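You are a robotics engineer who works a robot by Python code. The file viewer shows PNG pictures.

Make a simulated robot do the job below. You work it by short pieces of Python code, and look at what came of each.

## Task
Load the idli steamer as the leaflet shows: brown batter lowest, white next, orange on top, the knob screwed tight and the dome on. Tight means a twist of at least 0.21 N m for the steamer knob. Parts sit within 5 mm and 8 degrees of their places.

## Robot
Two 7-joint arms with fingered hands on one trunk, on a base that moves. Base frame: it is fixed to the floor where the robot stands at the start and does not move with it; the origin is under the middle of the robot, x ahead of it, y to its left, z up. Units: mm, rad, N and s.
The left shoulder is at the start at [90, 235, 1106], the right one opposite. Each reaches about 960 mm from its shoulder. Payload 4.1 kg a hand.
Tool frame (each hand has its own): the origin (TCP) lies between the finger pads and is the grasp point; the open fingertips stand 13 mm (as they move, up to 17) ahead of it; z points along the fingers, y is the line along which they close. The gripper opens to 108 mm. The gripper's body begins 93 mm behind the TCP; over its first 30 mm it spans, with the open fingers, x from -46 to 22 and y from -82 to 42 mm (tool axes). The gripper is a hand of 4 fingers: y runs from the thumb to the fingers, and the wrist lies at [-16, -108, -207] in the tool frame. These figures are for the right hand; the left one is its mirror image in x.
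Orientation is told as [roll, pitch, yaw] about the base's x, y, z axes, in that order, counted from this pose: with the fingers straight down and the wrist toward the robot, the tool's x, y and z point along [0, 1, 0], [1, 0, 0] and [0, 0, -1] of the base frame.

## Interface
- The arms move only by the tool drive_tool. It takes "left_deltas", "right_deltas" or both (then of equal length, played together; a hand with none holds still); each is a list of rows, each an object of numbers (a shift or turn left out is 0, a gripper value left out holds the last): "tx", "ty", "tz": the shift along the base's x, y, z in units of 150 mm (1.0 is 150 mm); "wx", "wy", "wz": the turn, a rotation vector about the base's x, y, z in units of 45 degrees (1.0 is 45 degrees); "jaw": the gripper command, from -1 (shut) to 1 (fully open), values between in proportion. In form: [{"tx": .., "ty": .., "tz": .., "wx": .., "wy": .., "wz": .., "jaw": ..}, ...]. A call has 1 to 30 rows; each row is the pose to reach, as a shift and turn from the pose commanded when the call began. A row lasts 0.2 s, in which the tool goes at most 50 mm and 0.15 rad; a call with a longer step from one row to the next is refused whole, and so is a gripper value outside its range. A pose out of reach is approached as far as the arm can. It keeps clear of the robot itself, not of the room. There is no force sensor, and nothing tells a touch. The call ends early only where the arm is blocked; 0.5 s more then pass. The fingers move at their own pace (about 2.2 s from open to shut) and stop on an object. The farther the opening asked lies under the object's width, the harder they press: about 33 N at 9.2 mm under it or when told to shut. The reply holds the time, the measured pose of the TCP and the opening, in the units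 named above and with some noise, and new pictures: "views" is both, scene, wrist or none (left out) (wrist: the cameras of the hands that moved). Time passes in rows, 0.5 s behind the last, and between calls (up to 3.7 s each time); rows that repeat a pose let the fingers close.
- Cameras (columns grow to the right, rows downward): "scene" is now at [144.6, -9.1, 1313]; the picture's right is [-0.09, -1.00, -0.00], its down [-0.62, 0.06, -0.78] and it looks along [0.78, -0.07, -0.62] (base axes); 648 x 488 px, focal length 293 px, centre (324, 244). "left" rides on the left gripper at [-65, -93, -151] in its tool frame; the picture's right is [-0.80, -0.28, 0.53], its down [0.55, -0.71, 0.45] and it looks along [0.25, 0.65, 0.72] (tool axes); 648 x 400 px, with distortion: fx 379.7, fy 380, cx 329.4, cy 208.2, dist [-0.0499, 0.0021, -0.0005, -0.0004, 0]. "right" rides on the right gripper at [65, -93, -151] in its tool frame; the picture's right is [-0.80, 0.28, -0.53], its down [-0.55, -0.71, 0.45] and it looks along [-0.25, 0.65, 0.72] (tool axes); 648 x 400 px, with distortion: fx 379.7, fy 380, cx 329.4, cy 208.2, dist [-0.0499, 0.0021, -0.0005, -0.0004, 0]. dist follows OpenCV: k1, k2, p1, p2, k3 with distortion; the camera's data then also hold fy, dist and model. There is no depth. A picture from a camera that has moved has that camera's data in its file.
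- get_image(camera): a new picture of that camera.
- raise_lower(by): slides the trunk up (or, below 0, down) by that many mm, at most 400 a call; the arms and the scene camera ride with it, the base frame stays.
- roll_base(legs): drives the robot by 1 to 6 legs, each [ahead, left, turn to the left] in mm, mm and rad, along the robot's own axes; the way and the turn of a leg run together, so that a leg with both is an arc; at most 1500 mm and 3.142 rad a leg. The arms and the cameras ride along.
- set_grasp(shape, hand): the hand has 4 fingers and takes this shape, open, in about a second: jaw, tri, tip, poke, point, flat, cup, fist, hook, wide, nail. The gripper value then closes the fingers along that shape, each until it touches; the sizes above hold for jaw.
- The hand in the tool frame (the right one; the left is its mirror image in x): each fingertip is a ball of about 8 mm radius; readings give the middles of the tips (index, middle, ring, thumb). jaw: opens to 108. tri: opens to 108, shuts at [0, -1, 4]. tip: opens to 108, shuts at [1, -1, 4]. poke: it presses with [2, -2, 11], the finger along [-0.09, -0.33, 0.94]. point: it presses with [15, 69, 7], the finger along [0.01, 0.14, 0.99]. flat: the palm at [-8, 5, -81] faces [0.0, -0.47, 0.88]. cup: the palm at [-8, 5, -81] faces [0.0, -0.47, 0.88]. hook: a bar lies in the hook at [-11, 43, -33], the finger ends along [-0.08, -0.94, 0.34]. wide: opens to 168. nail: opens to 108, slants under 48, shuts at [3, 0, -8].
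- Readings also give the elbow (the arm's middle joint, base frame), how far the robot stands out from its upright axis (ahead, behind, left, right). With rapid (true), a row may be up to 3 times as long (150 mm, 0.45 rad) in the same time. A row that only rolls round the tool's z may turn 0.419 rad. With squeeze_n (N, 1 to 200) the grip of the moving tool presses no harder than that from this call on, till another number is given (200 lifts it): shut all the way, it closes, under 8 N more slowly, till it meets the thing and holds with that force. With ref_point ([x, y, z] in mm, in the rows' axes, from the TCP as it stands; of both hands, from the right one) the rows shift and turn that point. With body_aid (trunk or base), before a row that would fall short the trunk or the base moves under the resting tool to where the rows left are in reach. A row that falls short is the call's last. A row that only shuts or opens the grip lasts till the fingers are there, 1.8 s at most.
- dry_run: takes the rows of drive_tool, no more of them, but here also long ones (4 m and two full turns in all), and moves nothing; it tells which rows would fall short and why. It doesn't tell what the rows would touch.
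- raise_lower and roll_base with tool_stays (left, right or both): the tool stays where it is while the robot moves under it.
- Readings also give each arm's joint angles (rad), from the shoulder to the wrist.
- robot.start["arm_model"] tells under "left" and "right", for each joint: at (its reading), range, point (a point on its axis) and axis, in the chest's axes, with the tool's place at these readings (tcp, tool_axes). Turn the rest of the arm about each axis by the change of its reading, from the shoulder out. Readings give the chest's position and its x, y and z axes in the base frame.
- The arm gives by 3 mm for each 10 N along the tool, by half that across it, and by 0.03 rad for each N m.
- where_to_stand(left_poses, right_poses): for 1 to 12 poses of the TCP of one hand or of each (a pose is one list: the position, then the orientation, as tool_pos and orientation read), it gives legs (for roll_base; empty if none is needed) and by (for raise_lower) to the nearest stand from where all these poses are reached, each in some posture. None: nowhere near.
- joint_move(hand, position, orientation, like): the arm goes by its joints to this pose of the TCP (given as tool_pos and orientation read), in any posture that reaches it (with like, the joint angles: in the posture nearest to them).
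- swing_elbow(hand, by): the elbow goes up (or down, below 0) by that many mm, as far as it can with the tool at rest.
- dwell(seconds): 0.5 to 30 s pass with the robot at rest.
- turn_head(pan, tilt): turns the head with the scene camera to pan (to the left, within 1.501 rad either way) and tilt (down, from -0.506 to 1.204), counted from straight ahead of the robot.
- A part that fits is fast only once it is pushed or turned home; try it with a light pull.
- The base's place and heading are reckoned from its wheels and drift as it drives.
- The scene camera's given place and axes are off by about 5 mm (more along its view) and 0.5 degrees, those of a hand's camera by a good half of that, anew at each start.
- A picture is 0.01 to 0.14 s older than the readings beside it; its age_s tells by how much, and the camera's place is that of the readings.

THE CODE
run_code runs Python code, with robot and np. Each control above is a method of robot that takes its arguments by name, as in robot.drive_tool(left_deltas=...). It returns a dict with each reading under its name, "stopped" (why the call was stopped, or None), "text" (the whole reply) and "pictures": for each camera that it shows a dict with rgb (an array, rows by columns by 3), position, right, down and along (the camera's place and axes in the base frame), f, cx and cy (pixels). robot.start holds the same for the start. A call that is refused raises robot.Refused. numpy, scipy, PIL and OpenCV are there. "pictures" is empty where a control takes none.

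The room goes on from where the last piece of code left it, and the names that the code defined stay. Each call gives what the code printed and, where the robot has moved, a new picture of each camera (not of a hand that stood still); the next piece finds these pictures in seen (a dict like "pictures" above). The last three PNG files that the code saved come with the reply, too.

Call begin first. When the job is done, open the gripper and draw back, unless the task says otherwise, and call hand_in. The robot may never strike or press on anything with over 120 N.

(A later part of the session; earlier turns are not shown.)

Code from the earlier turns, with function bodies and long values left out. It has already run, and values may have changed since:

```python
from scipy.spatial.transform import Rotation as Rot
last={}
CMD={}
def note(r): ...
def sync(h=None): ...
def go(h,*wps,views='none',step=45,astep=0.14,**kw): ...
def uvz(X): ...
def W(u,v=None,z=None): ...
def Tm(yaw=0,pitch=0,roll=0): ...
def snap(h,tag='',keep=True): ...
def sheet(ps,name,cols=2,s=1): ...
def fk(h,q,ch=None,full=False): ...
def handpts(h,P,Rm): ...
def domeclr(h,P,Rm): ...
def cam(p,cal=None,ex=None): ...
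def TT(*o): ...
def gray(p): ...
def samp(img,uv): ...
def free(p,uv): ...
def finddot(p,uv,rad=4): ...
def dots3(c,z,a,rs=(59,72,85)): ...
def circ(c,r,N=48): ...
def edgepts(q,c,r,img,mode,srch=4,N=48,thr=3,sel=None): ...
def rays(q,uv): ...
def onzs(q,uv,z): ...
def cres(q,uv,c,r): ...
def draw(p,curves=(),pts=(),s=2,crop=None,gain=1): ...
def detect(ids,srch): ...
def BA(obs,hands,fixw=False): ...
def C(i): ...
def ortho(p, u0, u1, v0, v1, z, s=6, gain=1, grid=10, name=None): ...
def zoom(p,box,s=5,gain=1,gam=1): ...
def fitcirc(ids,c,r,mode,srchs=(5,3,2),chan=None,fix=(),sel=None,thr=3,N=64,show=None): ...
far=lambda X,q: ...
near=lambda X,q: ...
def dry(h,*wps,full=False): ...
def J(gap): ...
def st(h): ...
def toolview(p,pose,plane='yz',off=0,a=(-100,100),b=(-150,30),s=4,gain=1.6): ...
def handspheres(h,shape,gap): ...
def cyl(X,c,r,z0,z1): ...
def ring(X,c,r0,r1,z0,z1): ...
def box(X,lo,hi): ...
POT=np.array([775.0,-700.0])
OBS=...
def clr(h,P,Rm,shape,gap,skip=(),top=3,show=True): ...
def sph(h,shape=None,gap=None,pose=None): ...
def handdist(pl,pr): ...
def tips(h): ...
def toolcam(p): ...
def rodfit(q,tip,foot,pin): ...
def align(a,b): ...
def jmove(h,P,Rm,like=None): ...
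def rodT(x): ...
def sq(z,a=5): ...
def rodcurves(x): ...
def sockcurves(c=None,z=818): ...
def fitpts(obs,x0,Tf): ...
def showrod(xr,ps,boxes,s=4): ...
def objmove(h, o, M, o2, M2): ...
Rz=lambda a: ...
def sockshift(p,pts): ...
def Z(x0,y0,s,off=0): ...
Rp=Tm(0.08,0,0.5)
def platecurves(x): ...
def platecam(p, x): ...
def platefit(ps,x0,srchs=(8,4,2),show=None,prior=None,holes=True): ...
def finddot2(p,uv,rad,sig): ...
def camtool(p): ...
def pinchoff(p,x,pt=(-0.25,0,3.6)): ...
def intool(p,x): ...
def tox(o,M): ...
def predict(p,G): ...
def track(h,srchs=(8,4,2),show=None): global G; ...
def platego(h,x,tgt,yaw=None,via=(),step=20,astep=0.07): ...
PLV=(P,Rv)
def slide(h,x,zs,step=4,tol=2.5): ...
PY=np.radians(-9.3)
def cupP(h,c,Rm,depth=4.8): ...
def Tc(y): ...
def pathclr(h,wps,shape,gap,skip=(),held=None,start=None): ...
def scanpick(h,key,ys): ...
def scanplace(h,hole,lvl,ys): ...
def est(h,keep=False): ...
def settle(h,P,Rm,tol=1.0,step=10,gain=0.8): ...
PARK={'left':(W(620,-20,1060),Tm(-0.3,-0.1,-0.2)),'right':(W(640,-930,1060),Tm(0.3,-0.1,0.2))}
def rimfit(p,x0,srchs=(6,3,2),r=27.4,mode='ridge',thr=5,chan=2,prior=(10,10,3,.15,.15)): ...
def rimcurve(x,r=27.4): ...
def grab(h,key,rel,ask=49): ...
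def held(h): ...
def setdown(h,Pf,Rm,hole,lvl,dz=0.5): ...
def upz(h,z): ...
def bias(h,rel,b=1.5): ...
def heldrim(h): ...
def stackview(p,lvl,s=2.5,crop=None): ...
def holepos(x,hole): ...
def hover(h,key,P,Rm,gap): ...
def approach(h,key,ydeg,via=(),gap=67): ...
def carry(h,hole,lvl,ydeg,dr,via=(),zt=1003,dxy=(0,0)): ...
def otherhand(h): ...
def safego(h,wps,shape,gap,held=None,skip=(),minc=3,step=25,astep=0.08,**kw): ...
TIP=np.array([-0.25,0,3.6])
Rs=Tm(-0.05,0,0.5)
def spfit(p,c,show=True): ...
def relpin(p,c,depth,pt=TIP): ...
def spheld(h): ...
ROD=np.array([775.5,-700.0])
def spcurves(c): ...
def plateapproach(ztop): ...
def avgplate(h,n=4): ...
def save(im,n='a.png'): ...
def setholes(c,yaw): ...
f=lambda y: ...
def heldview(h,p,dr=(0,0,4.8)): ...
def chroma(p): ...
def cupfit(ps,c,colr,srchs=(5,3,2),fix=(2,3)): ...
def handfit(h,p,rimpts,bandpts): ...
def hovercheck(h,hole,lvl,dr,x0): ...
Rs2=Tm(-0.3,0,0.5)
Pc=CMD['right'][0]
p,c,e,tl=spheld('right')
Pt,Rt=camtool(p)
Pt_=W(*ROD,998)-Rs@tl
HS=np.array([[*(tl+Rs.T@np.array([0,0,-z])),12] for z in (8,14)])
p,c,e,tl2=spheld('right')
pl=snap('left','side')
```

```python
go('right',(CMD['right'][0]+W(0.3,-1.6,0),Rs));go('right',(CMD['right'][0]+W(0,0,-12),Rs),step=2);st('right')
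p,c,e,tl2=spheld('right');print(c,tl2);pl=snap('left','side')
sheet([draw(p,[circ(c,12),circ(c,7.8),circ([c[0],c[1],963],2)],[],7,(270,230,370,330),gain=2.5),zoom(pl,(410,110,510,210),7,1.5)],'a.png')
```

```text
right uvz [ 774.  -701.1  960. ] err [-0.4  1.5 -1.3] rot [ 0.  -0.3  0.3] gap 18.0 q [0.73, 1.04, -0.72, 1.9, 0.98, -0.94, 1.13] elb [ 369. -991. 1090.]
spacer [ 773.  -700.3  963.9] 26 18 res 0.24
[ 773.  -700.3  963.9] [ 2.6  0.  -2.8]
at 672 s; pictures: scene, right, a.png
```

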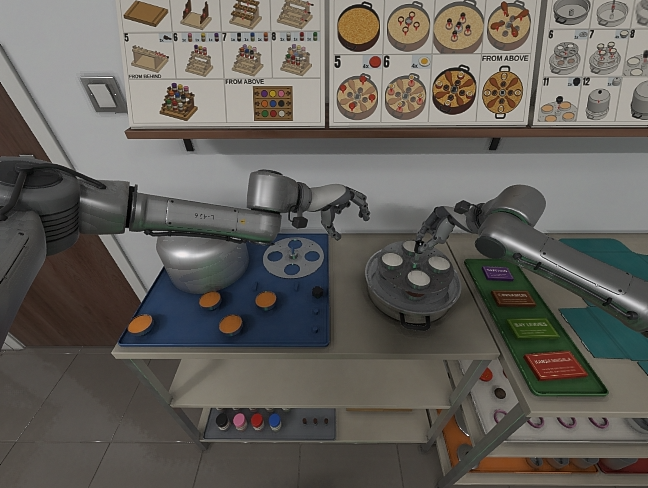

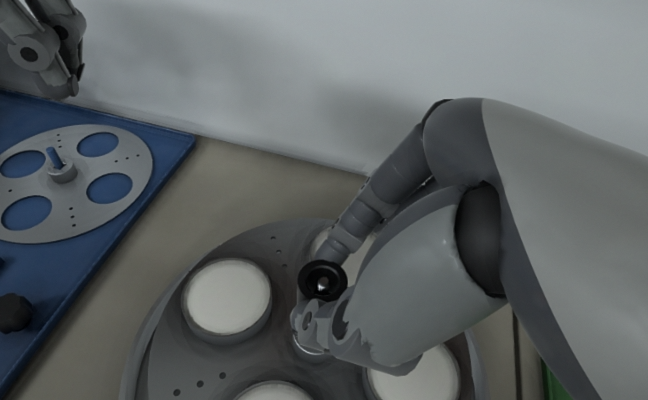

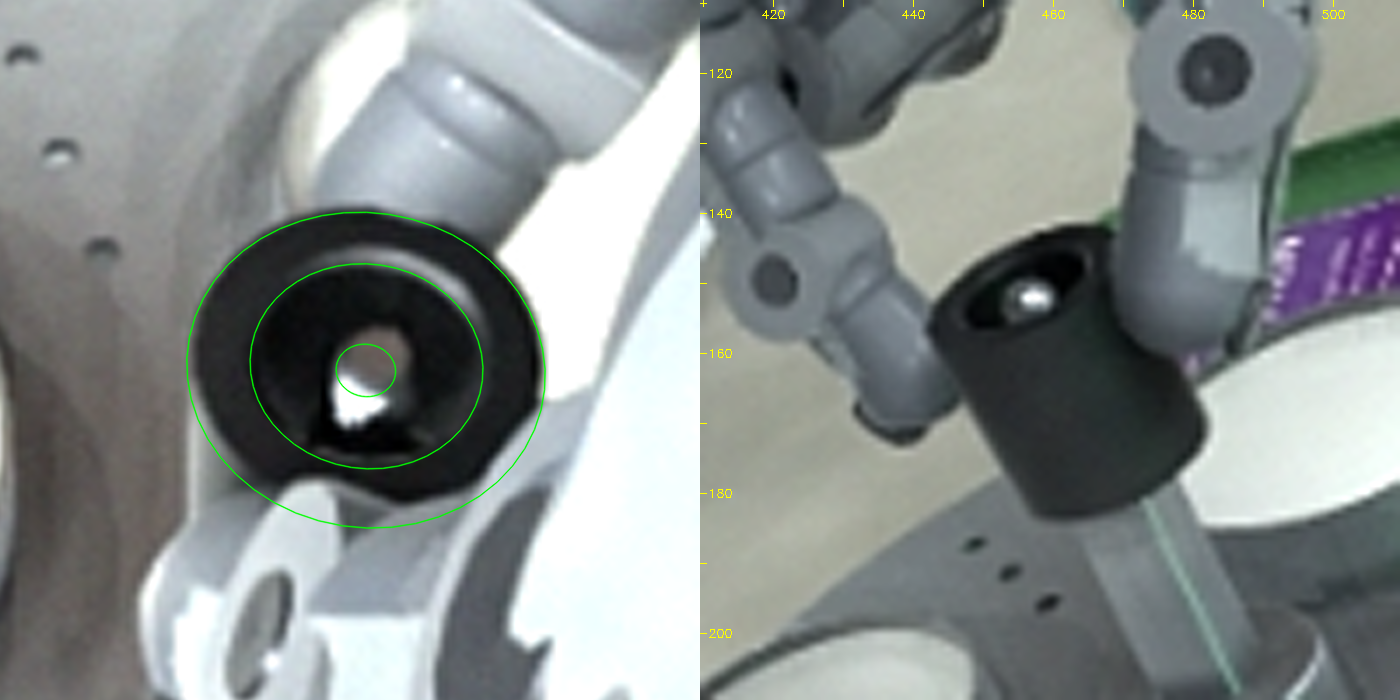

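```python
Pc=CMD['right'][0];ztop=uvz(Pc+Rs@tl)[2];print(ztop)
go('right',(Pc+W(0.6,-0.3,935-ztop),Rs),step=4);go('right',(Pc+W(0.6,-0.3,929-ztop),Rs),step=2);st('right')
p,c,e,tl2=spheld('right');pl=snap('left','side');i1=zoom(pl,(420,130,560,260),5,1.5)
go('right',(None,None,J(38)));Pc=CMD['right'][0]
go('right',(Pc+W(0,-14,20),Rs),step=6);go('right',(Pc+W(0,-60,70),Rs),step=12)
OBS['s2']=lambda X:cyl(X,POT,12,884,929)
pl=snap('left','side');p=snap('right','sp')
sheet([i1,draw(pl,[circ([*ROD,928.7],12),circ([*ROD,902.7],14)],[],5,(420,130,560,260),gain=1.5)],'a.png')
```

```text
965.0
right uvz [ 774.7 -702.1  925. ] err [-0.4  0.8 -0.3] rot [ 0.  -0.3  0.3] gap 19.4 q [0.68, 1.01, -0.73, 1.86, 0.93, -0.89, 1.11] elb [ 365. -985. 1068.]
spacer [ 771.3 -699.8  929.6] 14 8 res 0.30
at 680 s; pictures: scene, right, a.png
```

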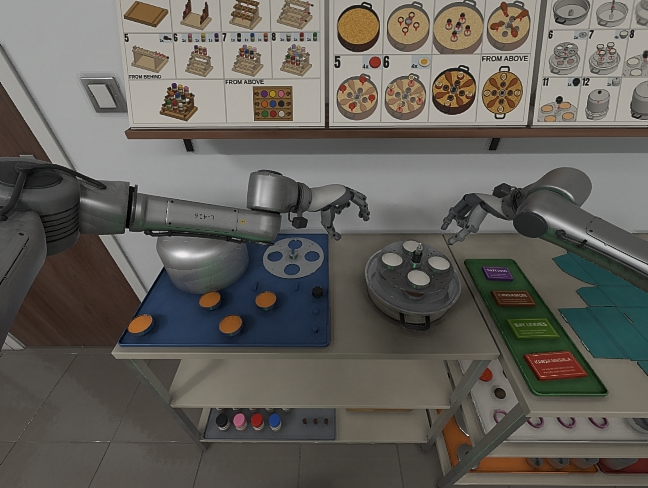

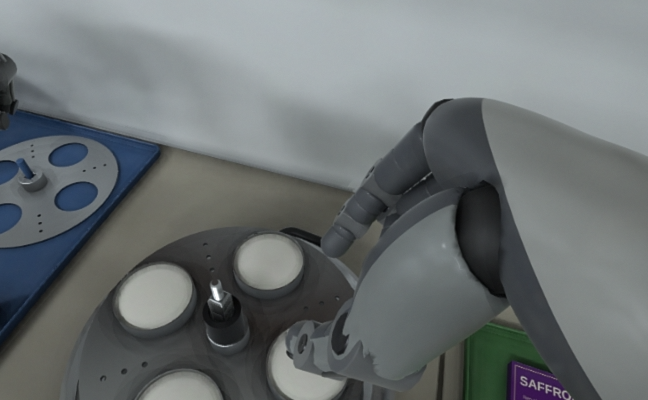

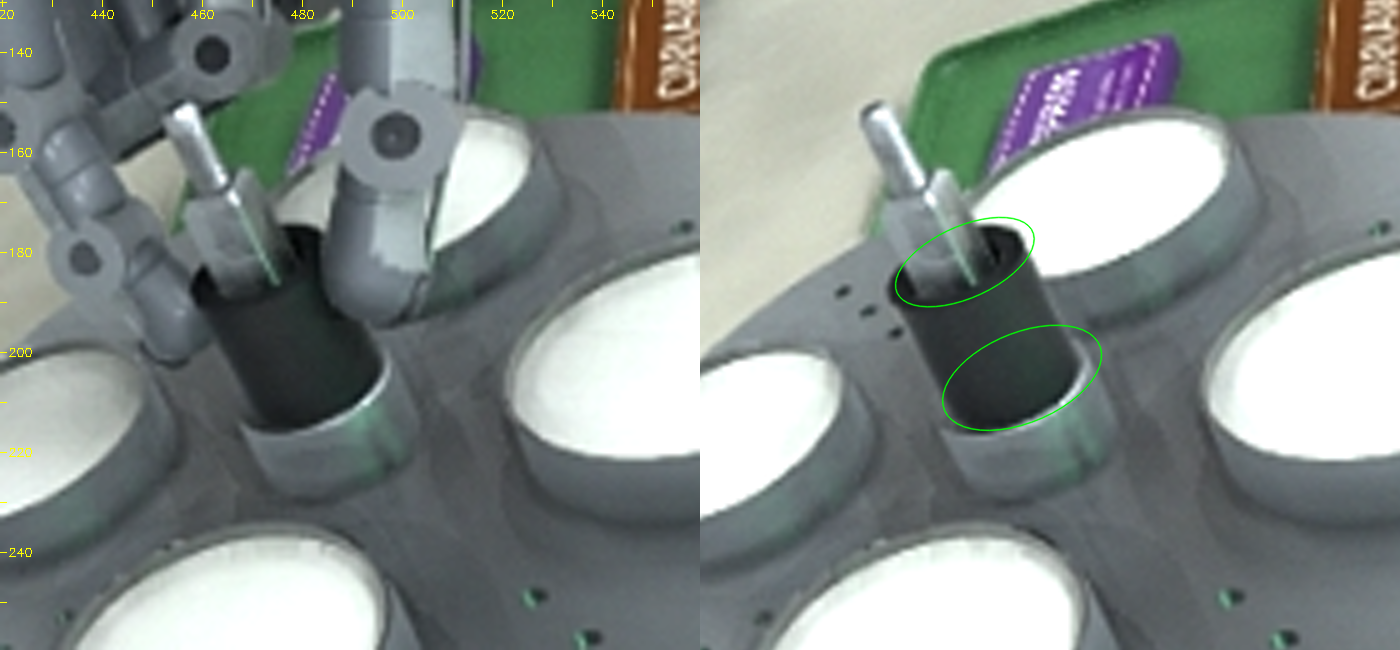

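```python
safego('left',[(W(680,-400,1080),Tm(-0.5,-0.2)),PARK['left']],'tri',66);st('left')
print(last.get('chest position'),[k for k in last.keys()])
Pp=W(921,-356.6,788+9.8)-Rp@TIP
dry('right',(W(720,-600,1030),Rp),(W(860,-420,940),Rp),(Pp+[0,0,70],Rp),(Pp,Rp),(Pp+W(6,0,-6),Rp))
```

```text
path clr [('shelf', 86.6), ('c1L', 129.5), ('p2', 136.7)]
every row is in reach
left uvz [ 642.8 -128.3 1058.2] err [ 2.8  1.7 -1.8] rot [0.2 0.2 0.1] gap 65.9 q [1.64, 1.73, -1.83, 2.33, 1.05, -0.57, 0.99] elb [ 255.  134. 1337.]
[202.9, -414.7, 1207.3] ['stopped', 'text', 'clock', 'left_tool_pos', 'left_orientation', 'left_finger_gap', 'left_shape', 'left_fingertips', 'left_joint angles', 'left_elbow', 'right_tool_pos', 'right_orientation', 'right_finger_gap', 'right_shape', 'right_fingertips', 'right_joint angles', 'right_elbow', "left joints allow a turn about the tool's z of", 'trunk travel left (down, up)', 'robot x, y, heading', 'stands out', 'chest position', 'chest axes', 'head pan, tilt', 'pictures']
right hand would fall short: row 4, 5 (row 4: the arm is stretched; short by 22.0 mm and 0.0 rad; the last pose is in reach with the trunk moved by -50.0 mm; with body_aid the robot looks for a place from which the rows are in reach)
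at 684 s; pictures: scene, left
```

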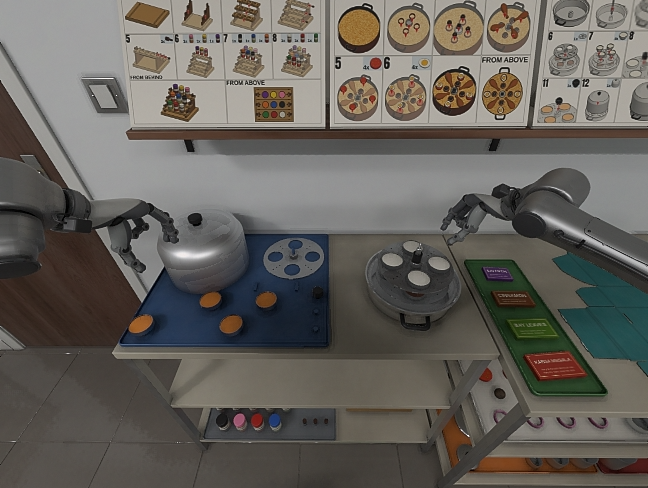

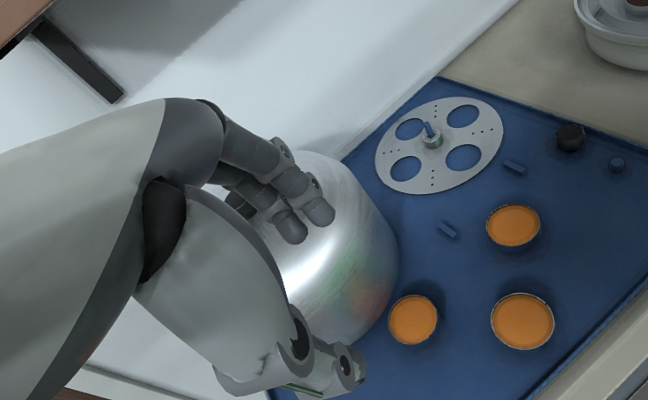

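```python
safego('right',[upz('right',1030),(W(720,-620,1050),Rp)],'tip',38);st('right')
r=note(robot.raise_lower(by=-80,tool_stays='both'));print(r['stopped'],last['chest position']);st('right');st('left');sync()
CMD['right']=(CMD['right'][0],Rp) if np.linalg.norm(Rot.from_matrix(CMD['right'][1]@Rp.T).as_rotvec())<0 else CMD['right']
dry('right',(W(720,-600,1030),Rp),(W(860,-420,940),Rp),(Pp+[0,0,70],Rp),(Pp,Rp),(Pp+W(6,0,-6),Rp))
```

```text
path clr [('rod', 62.0), ('s2', 82.1), ('shelf', 85.4)]
every row is in reach
right uvz [ 721.1 -618.  1048.3] err [ 1.1  2.  -1.7] rot [-0.5 -0.5  0.2] gap 36.9 q [0.88, 1.07, -0.73, 2.12, 1.06, -1.1, 1.25] elb [ 393. -981. 1129.]
None [201.6, -415.5, 1128.8]
right uvz [ 719.7 -619.4 1049.8] err [-0.3  0.6 -0.2] rot [-0.5 -0.5  0.2] gap 36.9 q [1.02, 1.1, -0.67, 2.11, 1.21, -1.19, 1.25] elb [ 408. -983. 1097.]
left uvz [ 642.1 -127.  1057.7] err [ 2.1  3.  -2.3] rot [0.2 0.2 0.1] gap 65.9 q [1.88, 1.76, -1.82, 2.31, 1.4, -0.72, 0.8] elb [ 238.  130. 1282.]
every row is in reach
at 689 s; pictures: scene, right
```

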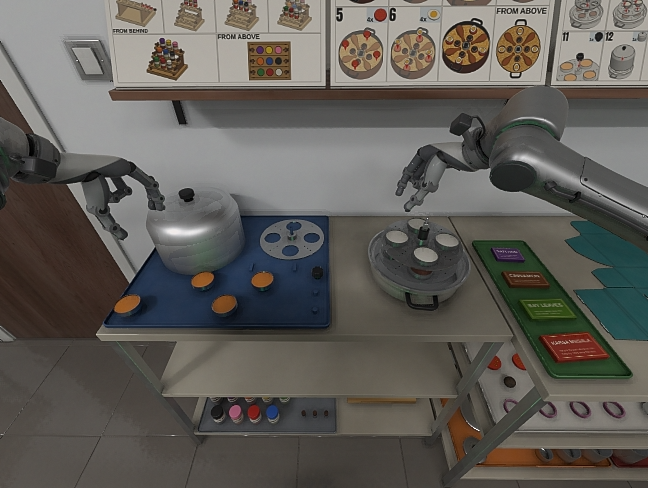

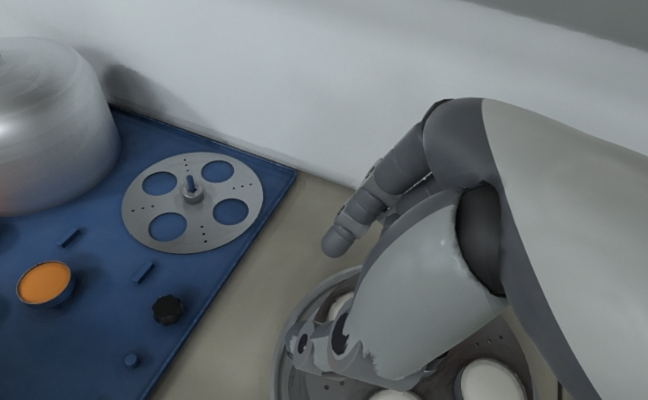

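```python
p,xp=plateapproach(788);st('right');print(xp)
```

```text
path clr [('phub', 35.9), ('wall', 51.0), ('shelf', 62.2)]
every row is in reach
right uvz [ 920.4 -356.4  869.3] err [ 0.3  1.7 -1.8] rot [-0.   0.1  0.2] gap 43.5 q [1.28, 0.22, -1.0, 0.92, 0.97, -0.82, 1.02] elb [ 529. -669. 1039.]
path clr [('phub', 16.5), ('plates', 28.5), ('floor', 31.5)]
every row is in reach
plate [ 921.6 -358.   787.5] [-0.1 -0.1 -0.7] dots [6] edges [38] res 0.00
right uvz [ 920.8 -357.6  828.4] err [ 0.7  0.5 -0.7] rot [-0.   0.1  0.2] gap 43.5 q [1.24, 0.18, -1.01, 0.84, 0.96, -0.75, 0.98] elb [ 522. -657. 1019.]
[ 921.6 -358.   787.5   -0.    -0.    -0. ]
at 696 s; pictures: scene, right, a.png
```

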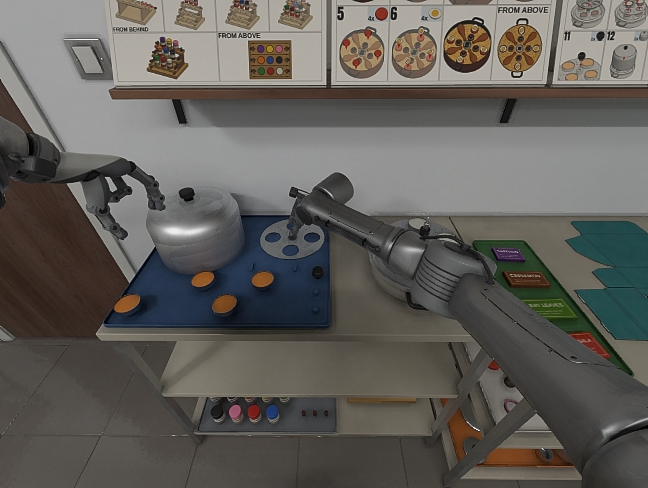

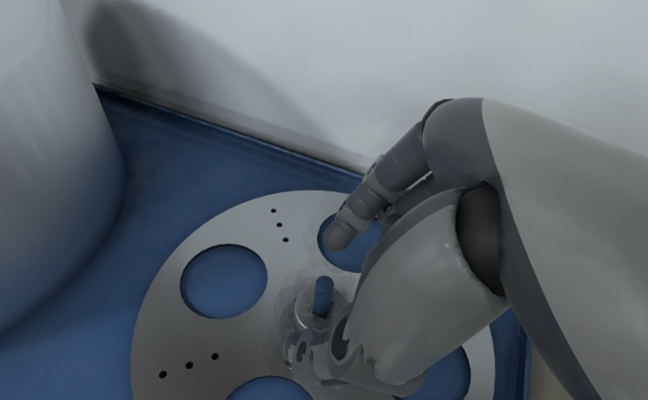

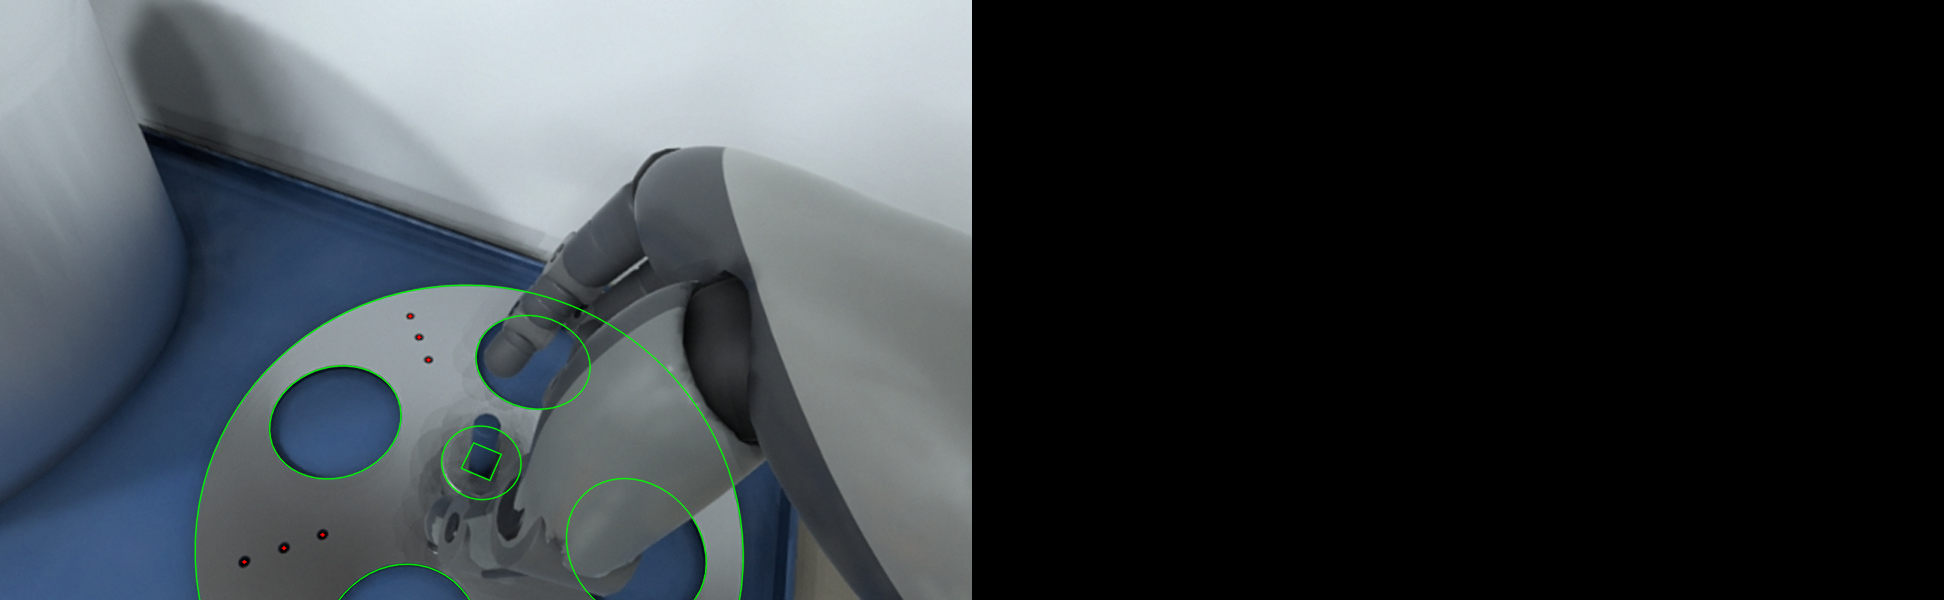

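```python
Pt,Rt=camtool(p);o,M=rodT(xp);Pg=CMD['right'][0]+W(o+M@[0,0,10.8]-(Pt+Rt@TIP))
print(uvz(Pg-CMD['right'][0]))
go('right',(Pg+[0,0,10],Rp),step=6);go('right',(Pg,Rp),step=4);go('right',(None,None,J(37)));note(robot.dwell(seconds=0.5));st('right')
p=snap('right','plate');x=platefit([p],xp);print(pinchoff(p,x))
```

```text
[  1.6  -1.4 -26.1]
right uvz [ 921.5 -360.8  801.3] err [-0.2 -1.3 -1.7] rot [0.  0.3 0.1] gap 38.8 q [1.23, 0.14, -1.02, 0.76, 0.98, -0.7, 0.92] elb [ 519. -644. 1008.]
plate [ 922.6 -356.8  787.2] [-0.2  0.  -0.7] dots [6] edges [41] res 0.02
[-0.3 -0.7 10.8]
at 700 s; pictures: scene, right
```

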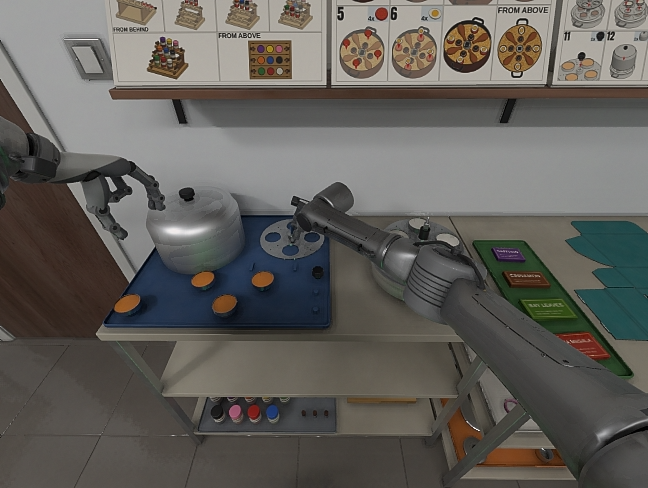

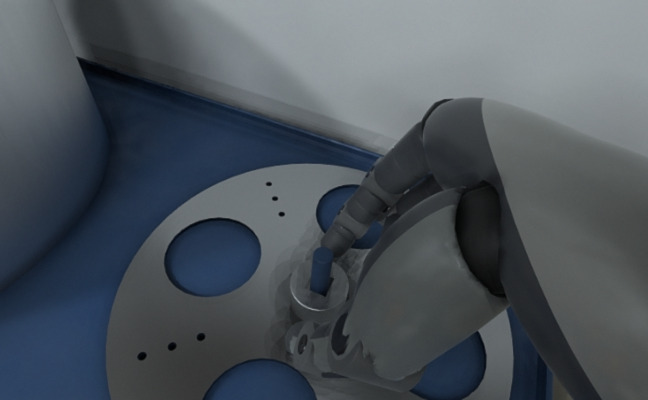

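```python
go('right',(CMD['right'][0]+W(0.1,0.5,-0.8),Rp));go('right',(None,None,J(20)));note(robot.dwell(seconds=0.5));st('right')
p=snap('right','plate');x=platefit([p],x);print(pinchoff(p,x));G=intool(p,x)
go('right',(CMD['right'][0]+[0,0,6],Rp),step=2);st('right');p,x=track('right',show='a.png')
```

```text
right uvz [ 923.  -359.8  801.1] err [ 1.1 -0.8 -1.1] rot [0.  0.3 0.2] gap 22.5 q [1.23, 0.14, -1.02, 0.75, 0.98, -0.7, 0.92] elb [ 520. -645. 1011.]
plate [ 921.7 -356.4  788.1] [-0.1 -0.1 -0.1] dots [6] edges [41] res 0.01
[ 0.1  0.2 10. ]
right uvz [ 922.1 -359.1  806.8] err [ 0.3 -0.1 -1.4] rot [0.  0.2 0.1] gap 21.6 q [1.23, 0.15, -1.01, 0.77, 0.97, -0.71, 0.93] elb [ 519. -643. 1011.]
plate [ 921.4 -356.6  791.7] [-0.1  1.1 -2.4] dots [6] edges [40] res 0.01
   slip [-0.6 -0.   0.8] [ 0.1 -0.1  2.5] pinch [-0.1  0.3 11. ]
at 703 s; pictures: scene, right, a.png
```

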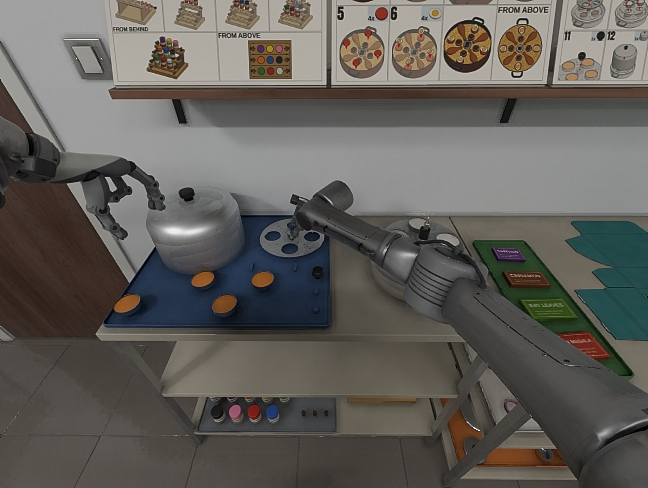

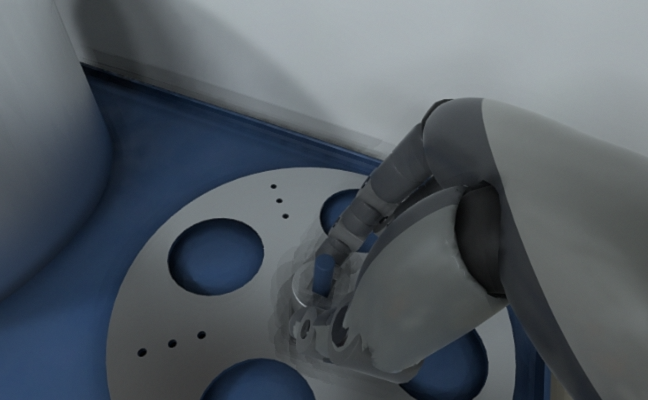

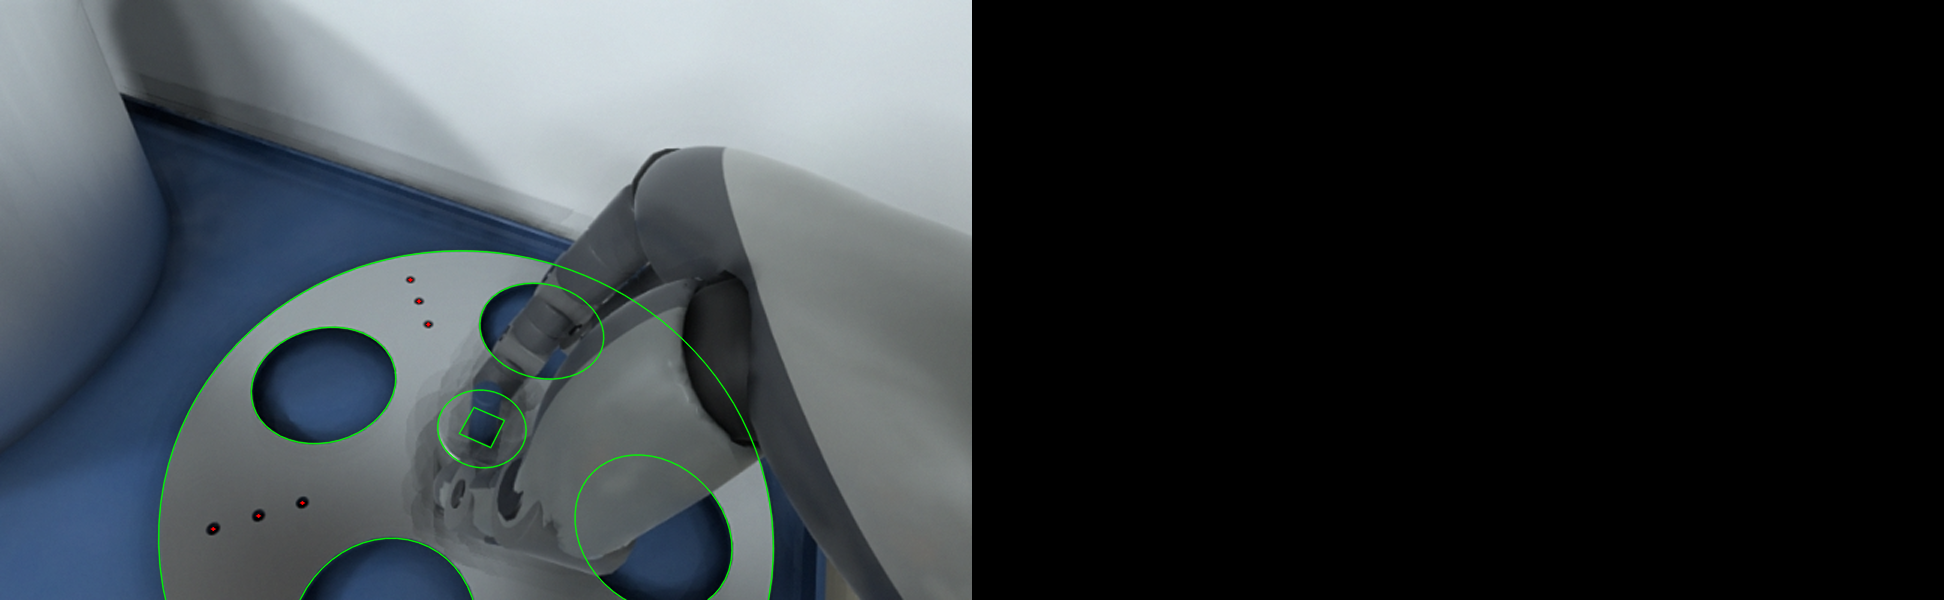

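```python
for dz,s_ in ((14,3),(16,4),(25,5)):
    go('right',(CMD['right'][0]+W(0,0,dz),Rp),step=s_);st('right');p,x=track('right',show='a.png')
    assert pinchoff(p,x)[2]<13.5
```

```text
right uvz [ 922.7 -359.2  819.8] err [ 0.9 -0.2 -2.4] rot [0.  0.3 0.1] gap 20.1 q [1.25, 0.18, -1.04, 0.81, 0.99, -0.73, 0.96] elb [ 524. -655. 1017.]
plate [ 923.1 -357.2  806.2] [ 0.3  0.6 -2. ] dots [6] edges [41] res 0.05
   slip [ 0.3 -0.1  0.4] [-0.4  0.6 -0.6] pinch [ 0.1  0.  11.2]
right uvz [ 922.7 -360.1  837.3] err [ 0.8 -1.1 -0.9] rot [0.  0.2 0.1] gap 19.8 q [1.26, 0.2, -1.03, 0.86, 0.98, -0.76, 0.99] elb [ 525. -662. 1024.]
plate [ 921.2 -357.9  823.1] [-0.  -0.2 -3.4] dots [6] edges [41] res 0.09
   slip [-0.4 -0.   0.9] [-1.4 -0.6  0.9] pinch [ 0.3 -0.1 12.1]
right uvz [ 922.1 -359.3  862.4] err [ 0.2 -0.3 -0.8] rot [-0.   0.2  0. ] gap 21.4 q [1.27, 0.22, -1.01, 0.91, 0.97, -0.81, 1.01] elb [ 528. -670. 1034.]
plate [ 920.3 -357.4  846.4] [ 0.6 -0.4 -3.8] dots [6] edges [40] res 0.13
   slip [ 0.6 -0.2 -0.1] [-0.3  0.7  0.1] pinch [ 0.6 -0.5 11.7]
at 708 s; pictures: scene, right, a.png
```

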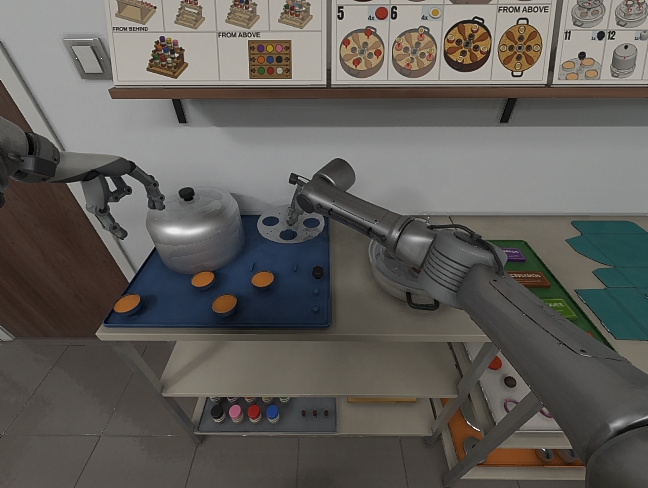

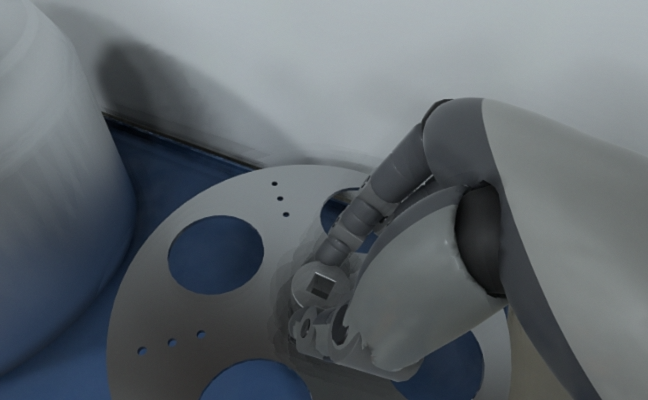

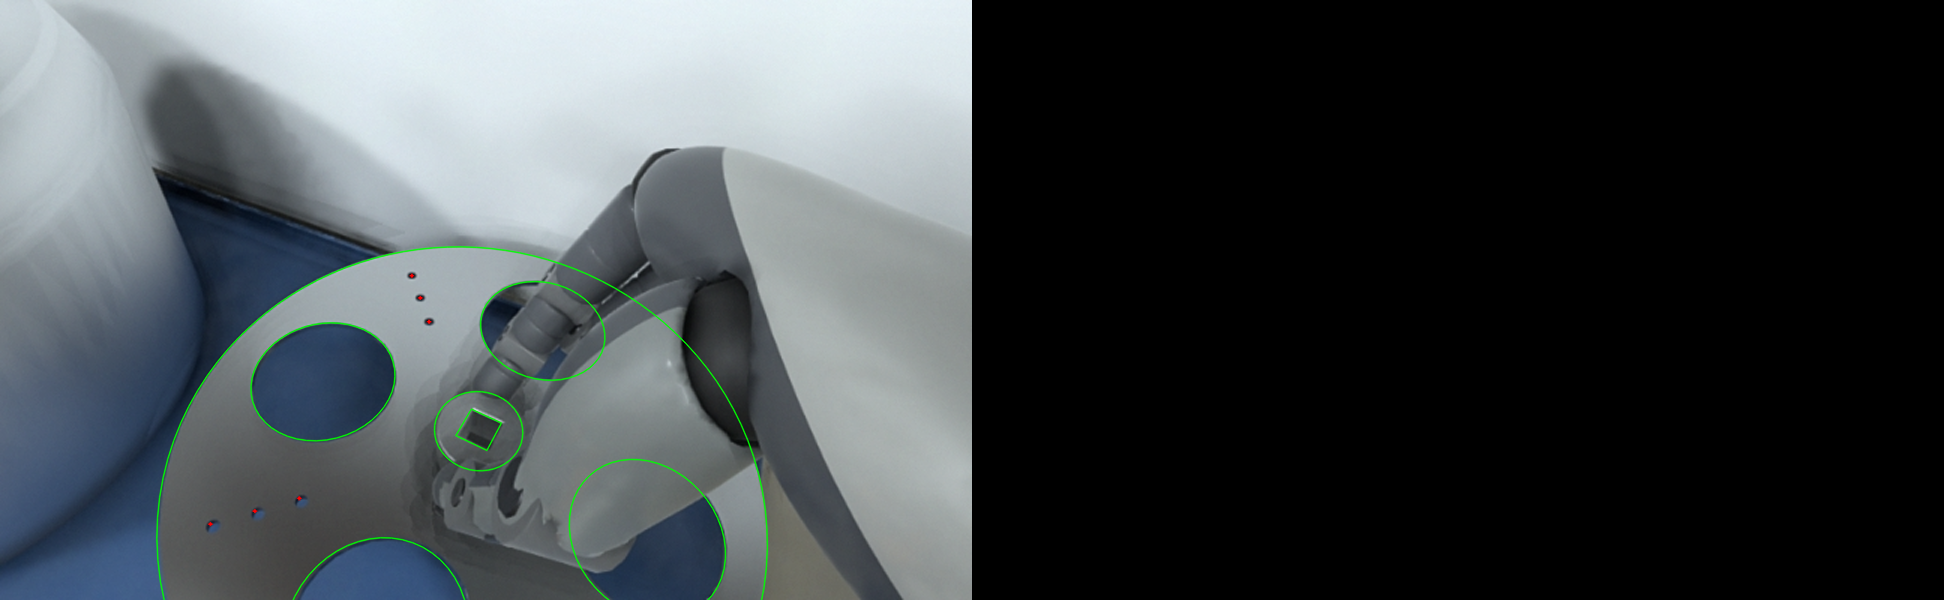

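```python
print(last['right_fingertips'])
for i in range(2):
    note(robot.dwell(seconds=1.0));p,x=track('right');print(last['right_fingertips'],last['right_finger_gap'])
    Pt,Rt=camtool(p);o,M=rodT(x);print([np.round(M.T@(Pt+Rt@np.array(t)-o),1) for t in np.array(last['right_fingertips'])[[0,3]]])
```

```text
[[0.1, 18.0, 3.8], [-10.2, -2.9, -63.7], [-27.0, -3.7, -70.8], [-1.6, -21.4, 4.5]]
plate [ 920.3 -357.1  846. ] [ 0.6  0.8 -3.4] dots [6] edges [40] res 0.10
   slip [-0.1  0.2  0.4] [1.2 0.1 0.3] pinch [ 0.2 -0.6 12.1]
[[0.2, 17.8, 4.9], [-9.4, -4.2, -58.5], [-27.4, -5.8, -67.0], [-1.6, -21.4, 4.5]] 21.3
[array([17.7,  2.9, 11.4]), array([-20.9,  -4.4,  10.5])]
plate [ 920.1 -357.2  845.3] [ 0.3  0.2 -4. ] dots [6] edges [41] res 0.10
   slip [-0.4 -0.3  0.5] [-0.8 -0.3  0.3] pinch [ 0.6 -0.5 12.8]
[[0.2, 17.8, 4.9], [-10.5, -4.1, -55.9], [-27.1, -6.5, -64.8], [-1.5, -21.5, 3.5]] 20.6
[array([18.1,  3.1, 11.9]), array([-20.5,  -4.9,  12.3])]
at 710 s; pictures: scene
```

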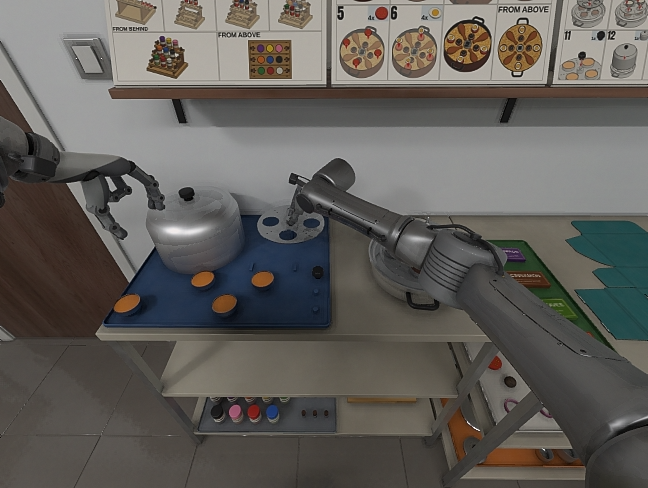

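```python
Pc=CMD['right'][0]
go('right',(Pc+W(0.4,0.2,-10),Rp,None,10),(Pc+W(0.4,0.2,-22),Rp,None,4));p,x=track('right',(6,3));print(x)
if x[2]<827.5 and abs(x[3])<0.08 and abs(x[4])<0.08:
    Pc=CMD['right'][0];go('right',(Pc+W(0,0,-(x[2]-788)+6),Rp,None,10),(Pc+W(0,0,-(x[2]-788)),Rp,None,3));p,x=track('right',(6,3));st('right')
print(last['right_fingertips'])
```

```text
plate [ 921.1 -355.2  823.3] [ 0.4  0.8 -3.7] dots [6] edges [40] res 0.09
   slip [-0.2  0.2 -0.6] [0.5 0.1 0. ] pinch [ 0.2 -0.1 12.4]
[ 921.1 -355.2  823.3    0.     0.    -0.1]
plate [ 923.2 -357.1  788.9] [ 0.1 -0.1 -2.8] dots [6] edges [40] res 0.05
   slip [-0.5 -0.1  0.1] [-0.2 -0.5 -1.1] pinch [ 0.4  0.2 12.8]
right uvz [ 923.4 -359.1  804.5] err [ 1.2 -0.3 -1.4] rot [0.  0.1 0.2] gap 22.5 q [1.23, 0.15, -1.02, 0.76, 0.98, -0.7, 0.92] elb [ 523. -646. 1013.]
[[1.3, 18.3, 4.1], [-8.9, -4.1, -59.3], [-26.9, -6.4, -66.6], [-1.4, -21.9, 3.4]]
at 713 s; pictures: scene, right
```

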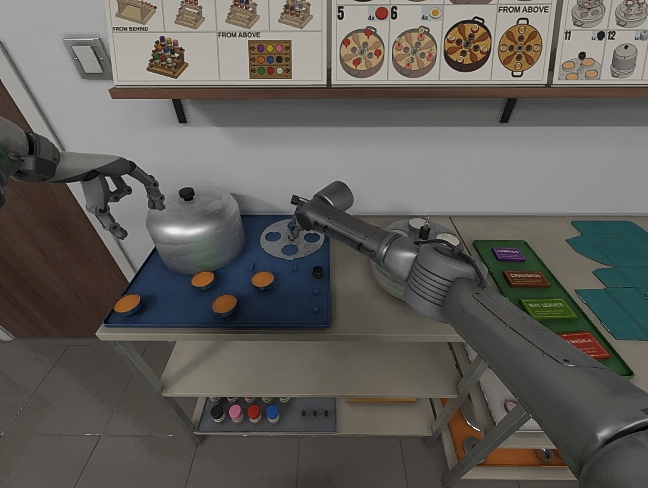

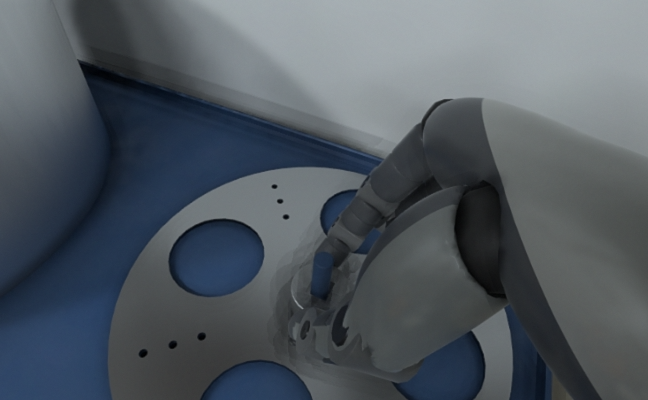

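```python
go('right',(CMD['right'][0]+W(0,0,-1),Rp));go('right',(None,None,J(37)));note(robot.dwell(seconds=0.5))
p=snap('right','plate');x=platefit([p],x);e=pinchoff(p,x)-[0,0,9.3];print(e);o,M=rodT(x)
go('right',(CMD['right'][0]-W(M@e),Rp));p=snap('right','plate');x=platefit([p],x);print(pinchoff(p,x))
go('right',(None,None,J(21)));note(robot.dwell(seconds=0.5));st('right')
p=snap('right','plate');x=platefit([p],x);print(pinchoff(p,x));G=intool(p,x)
go('right',(CMD['right'][0]+[0,0,10],Rp),step=3);p,x=track('right')
for i in range(4):
    note(robot.dwell(seconds=1.0));p,x=track('right');print(last['right_fingertips'],last['right_finger_gap'])
```

```text
plate [ 922.9 -356.7  788.8] [ 0.  -0.1 -2.7] dots [6] edges [40] res 0.01
[0.6 0.3 3.2]
plate [ 921.7 -356.2  787.8] [ 0.1 -0.  -2.7] dots [6] edges [40] res 0.02
[-0.1  0.4 10.8]
right uvz [ 922.6 -358.1  801. ] err [ 1.   0.9 -0.8] rot [0.  0.1 0.2] gap 24.8 q [1.23, 0.14, -1.02, 0.76, 0.98, -0.7, 0.92] elb [ 521. -644. 1010.]
plate [ 921.6 -357.   787.9] [ 0.1  0.  -2.7] dots [6] edges [41] res 0.02
[-0.3  0.4 10. ]
plate [ 921.5 -356.4  796.1] [ 0.3  0.6 -3.3] dots [6] edges [40] res 0.01
   slip [-0.3 -0.4  0.6] [0.3 0.4 0.8] pinch [-0.1  0.5 10.6]
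plate [ 921.5 -356.4  795.9] [ 0.5  0.6 -3.5] dots [6] edges [40] res 0.01
   slip [-0.2  0.   0.3] [-0.1  0.2  0.2] pinch [-0.1  0.5 10.9]
[[0.3, 18.3, 4.8], [-9.1, -2.6, -60.5], [-27.3, -5.5, -68.0], [-0.9, -21.1, 3.2]] 22.6
plate [ 921.6 -356.2  795.8] [ 1.   0.2 -2.8] dots [6] edges [40] res 0.03
   slip [0.2 0.1 0.1] [-0.   0.5 -0.8] pinch [-0.2  0.4 10.9]
[[0.6, 19.5, 4.6], [-9.4, -2.4, -58.1], [-27.0, -5.9, -66.6], [-0.9, -21.1, 3.2]] 23.2
plate [ 921.6 -356.1  795.8] [ 1.   0.2 -2.8] dots [6] edges [40] res 0.02
   slip [0. 0. 0.] [-0. -0. -0.] pinch [-0.2  0.3 10.9]
[[0.6, 19.5, 4.6], [-9.4, -2.4, -58.1], [-27.0, -5.9, -66.6], [-0.9, -21.1, 3.2]] 23.2
plate [ 921.6 -356.1  795.8] [ 1.   0.2 -2.8] dots [6] edges [40] res 0.01
   slip [-0. -0.  0.] [0. 0. 0.] pinch [-0.2  0.3 10.9]
[[0.6, 19.5, 4.6], [-9.4, -2.4, -58.1], [-27.0, -5.9, -66.6], [-0.9, -21.1, 3.2]] 23.2
at 723 s; pictures: scene, right
```

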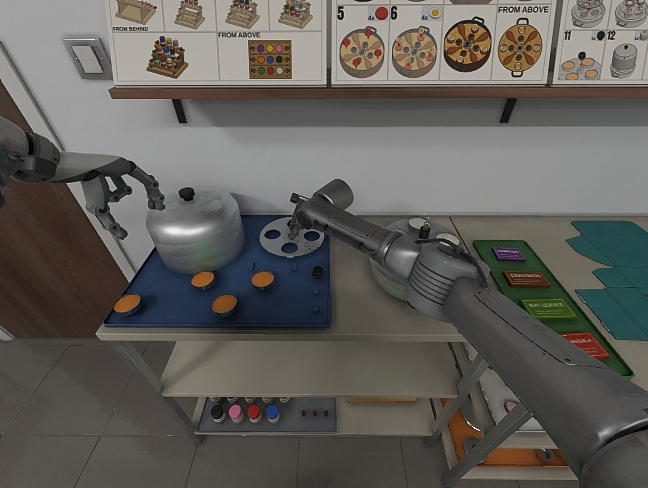

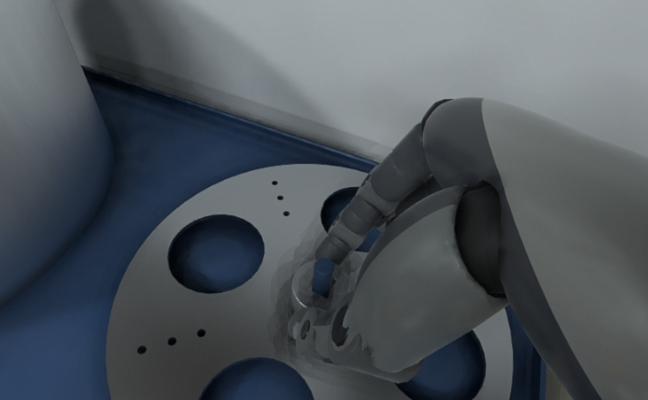

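```python
go('right',(CMD['right'][0]+W(0,0,50),Rp),step=6);p,x=track('right');print(last['right_finger_gap'])
if pinchoff(p,x)[2]<11.9:
    platego('right',x,[775,-560,992],via=[[915,-362,885],[830,-460,940]]);st('right');p,x=track('right',show='a.png')
    del OBS['plates'];OBS['phub']=lambda X:cyl(X,(921,-356.6),5,785,831)
```

```text
plate [ 922.5 -356.7  846.1] [ 1.   1.2 -3. ] dots [6] edges [40] res 0.14
   slip [ 0.7 -0.1  0.3] [0.8 0.  0.6] pinch [-0.1 -0.4 10.8]
22.7
right uvz [ 773.8 -561.4 1007.3] err [ 0.1  0.6 -0.5] rot [0.3 0.4 0.3] gap 19.7 q [1.06, 0.89, -0.79, 1.96, 0.97, -1.22, 1.37] elb [ 458. -922. 1059.]
plate [ 778.3 -562.5  991.9] [ 0.  -0.2 -9. ] dots [3] edges [0] res 0.00
   slip [-2.   4.2 -1.5] [-0.6 -0.3  0.4] pinch [-4.5  1.4 10.4]
at 730 s; pictures: scene, right, a.png
```

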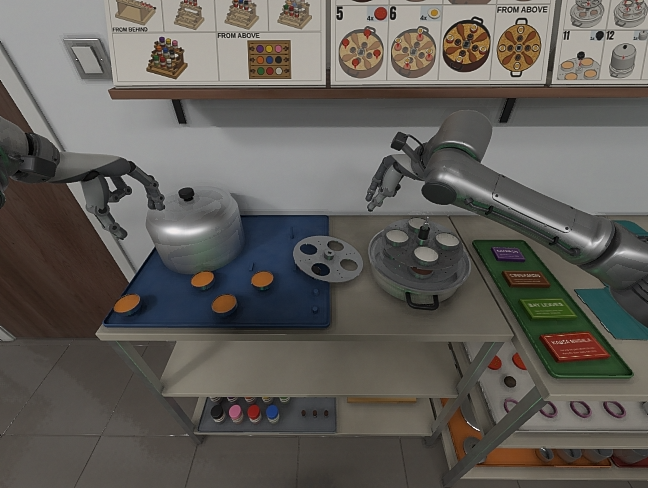

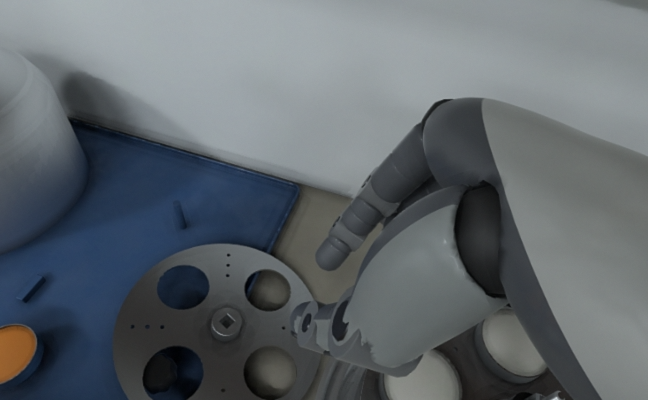

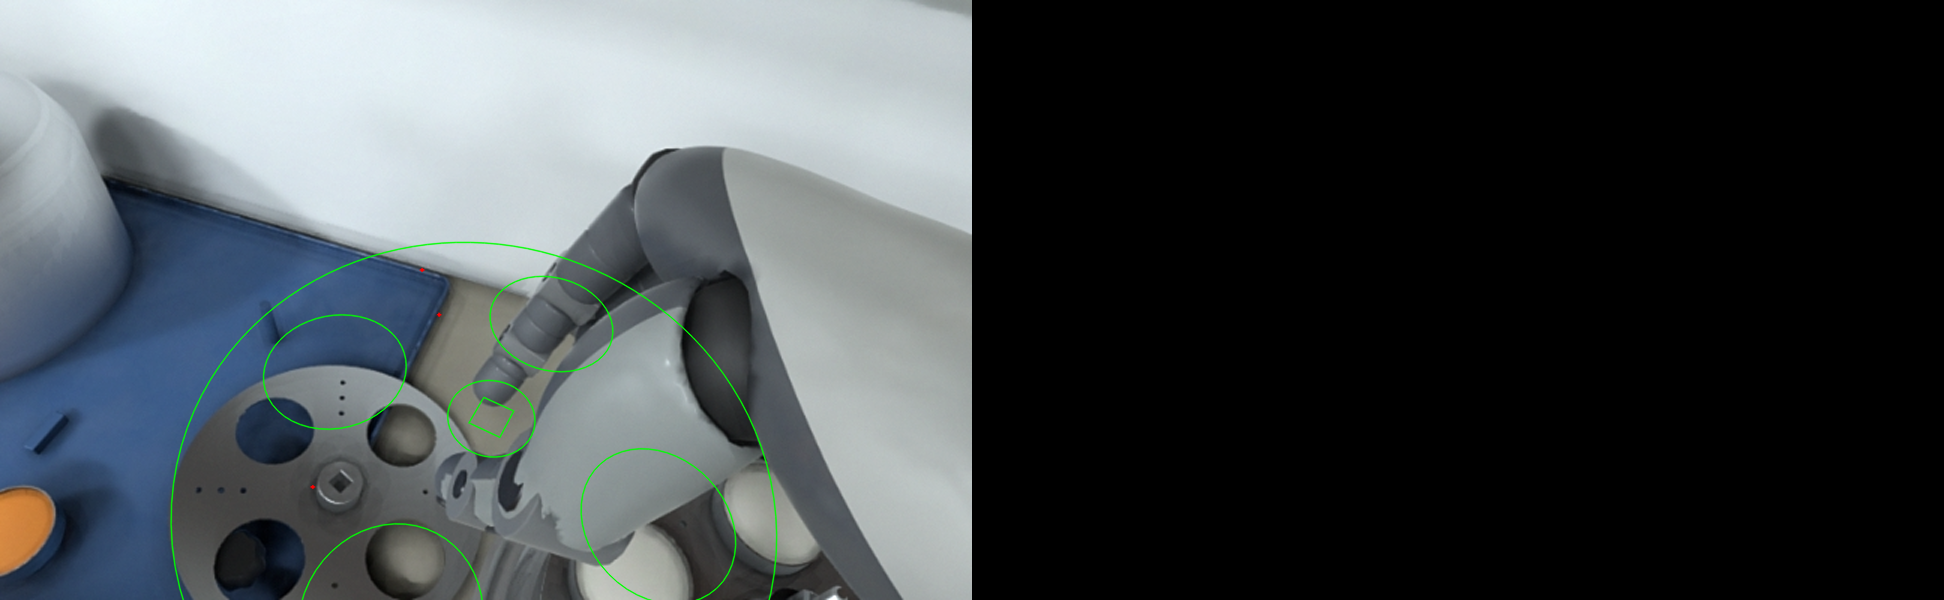

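```python
p=snap('right','drop');q=cam(p)
for z in (800,805,810,820): print(z,onzs(q,np.array([[227,321]]),z+15))
sheet([zoom(p,(90,220,350,400),4,1.7),zoom(snap('scene'),(270,200,490,340),4.5,1.4)],'a.png',1)
```

```text
800 [[ 816.1 -471.3  815. ]]
805 [[ 814.2 -472.8  820. ]]
810 [[ 812.3 -474.2  825. ]]
820 [[ 808.5 -477.2  835. ]]
at 730 s; pictures: a.png
```

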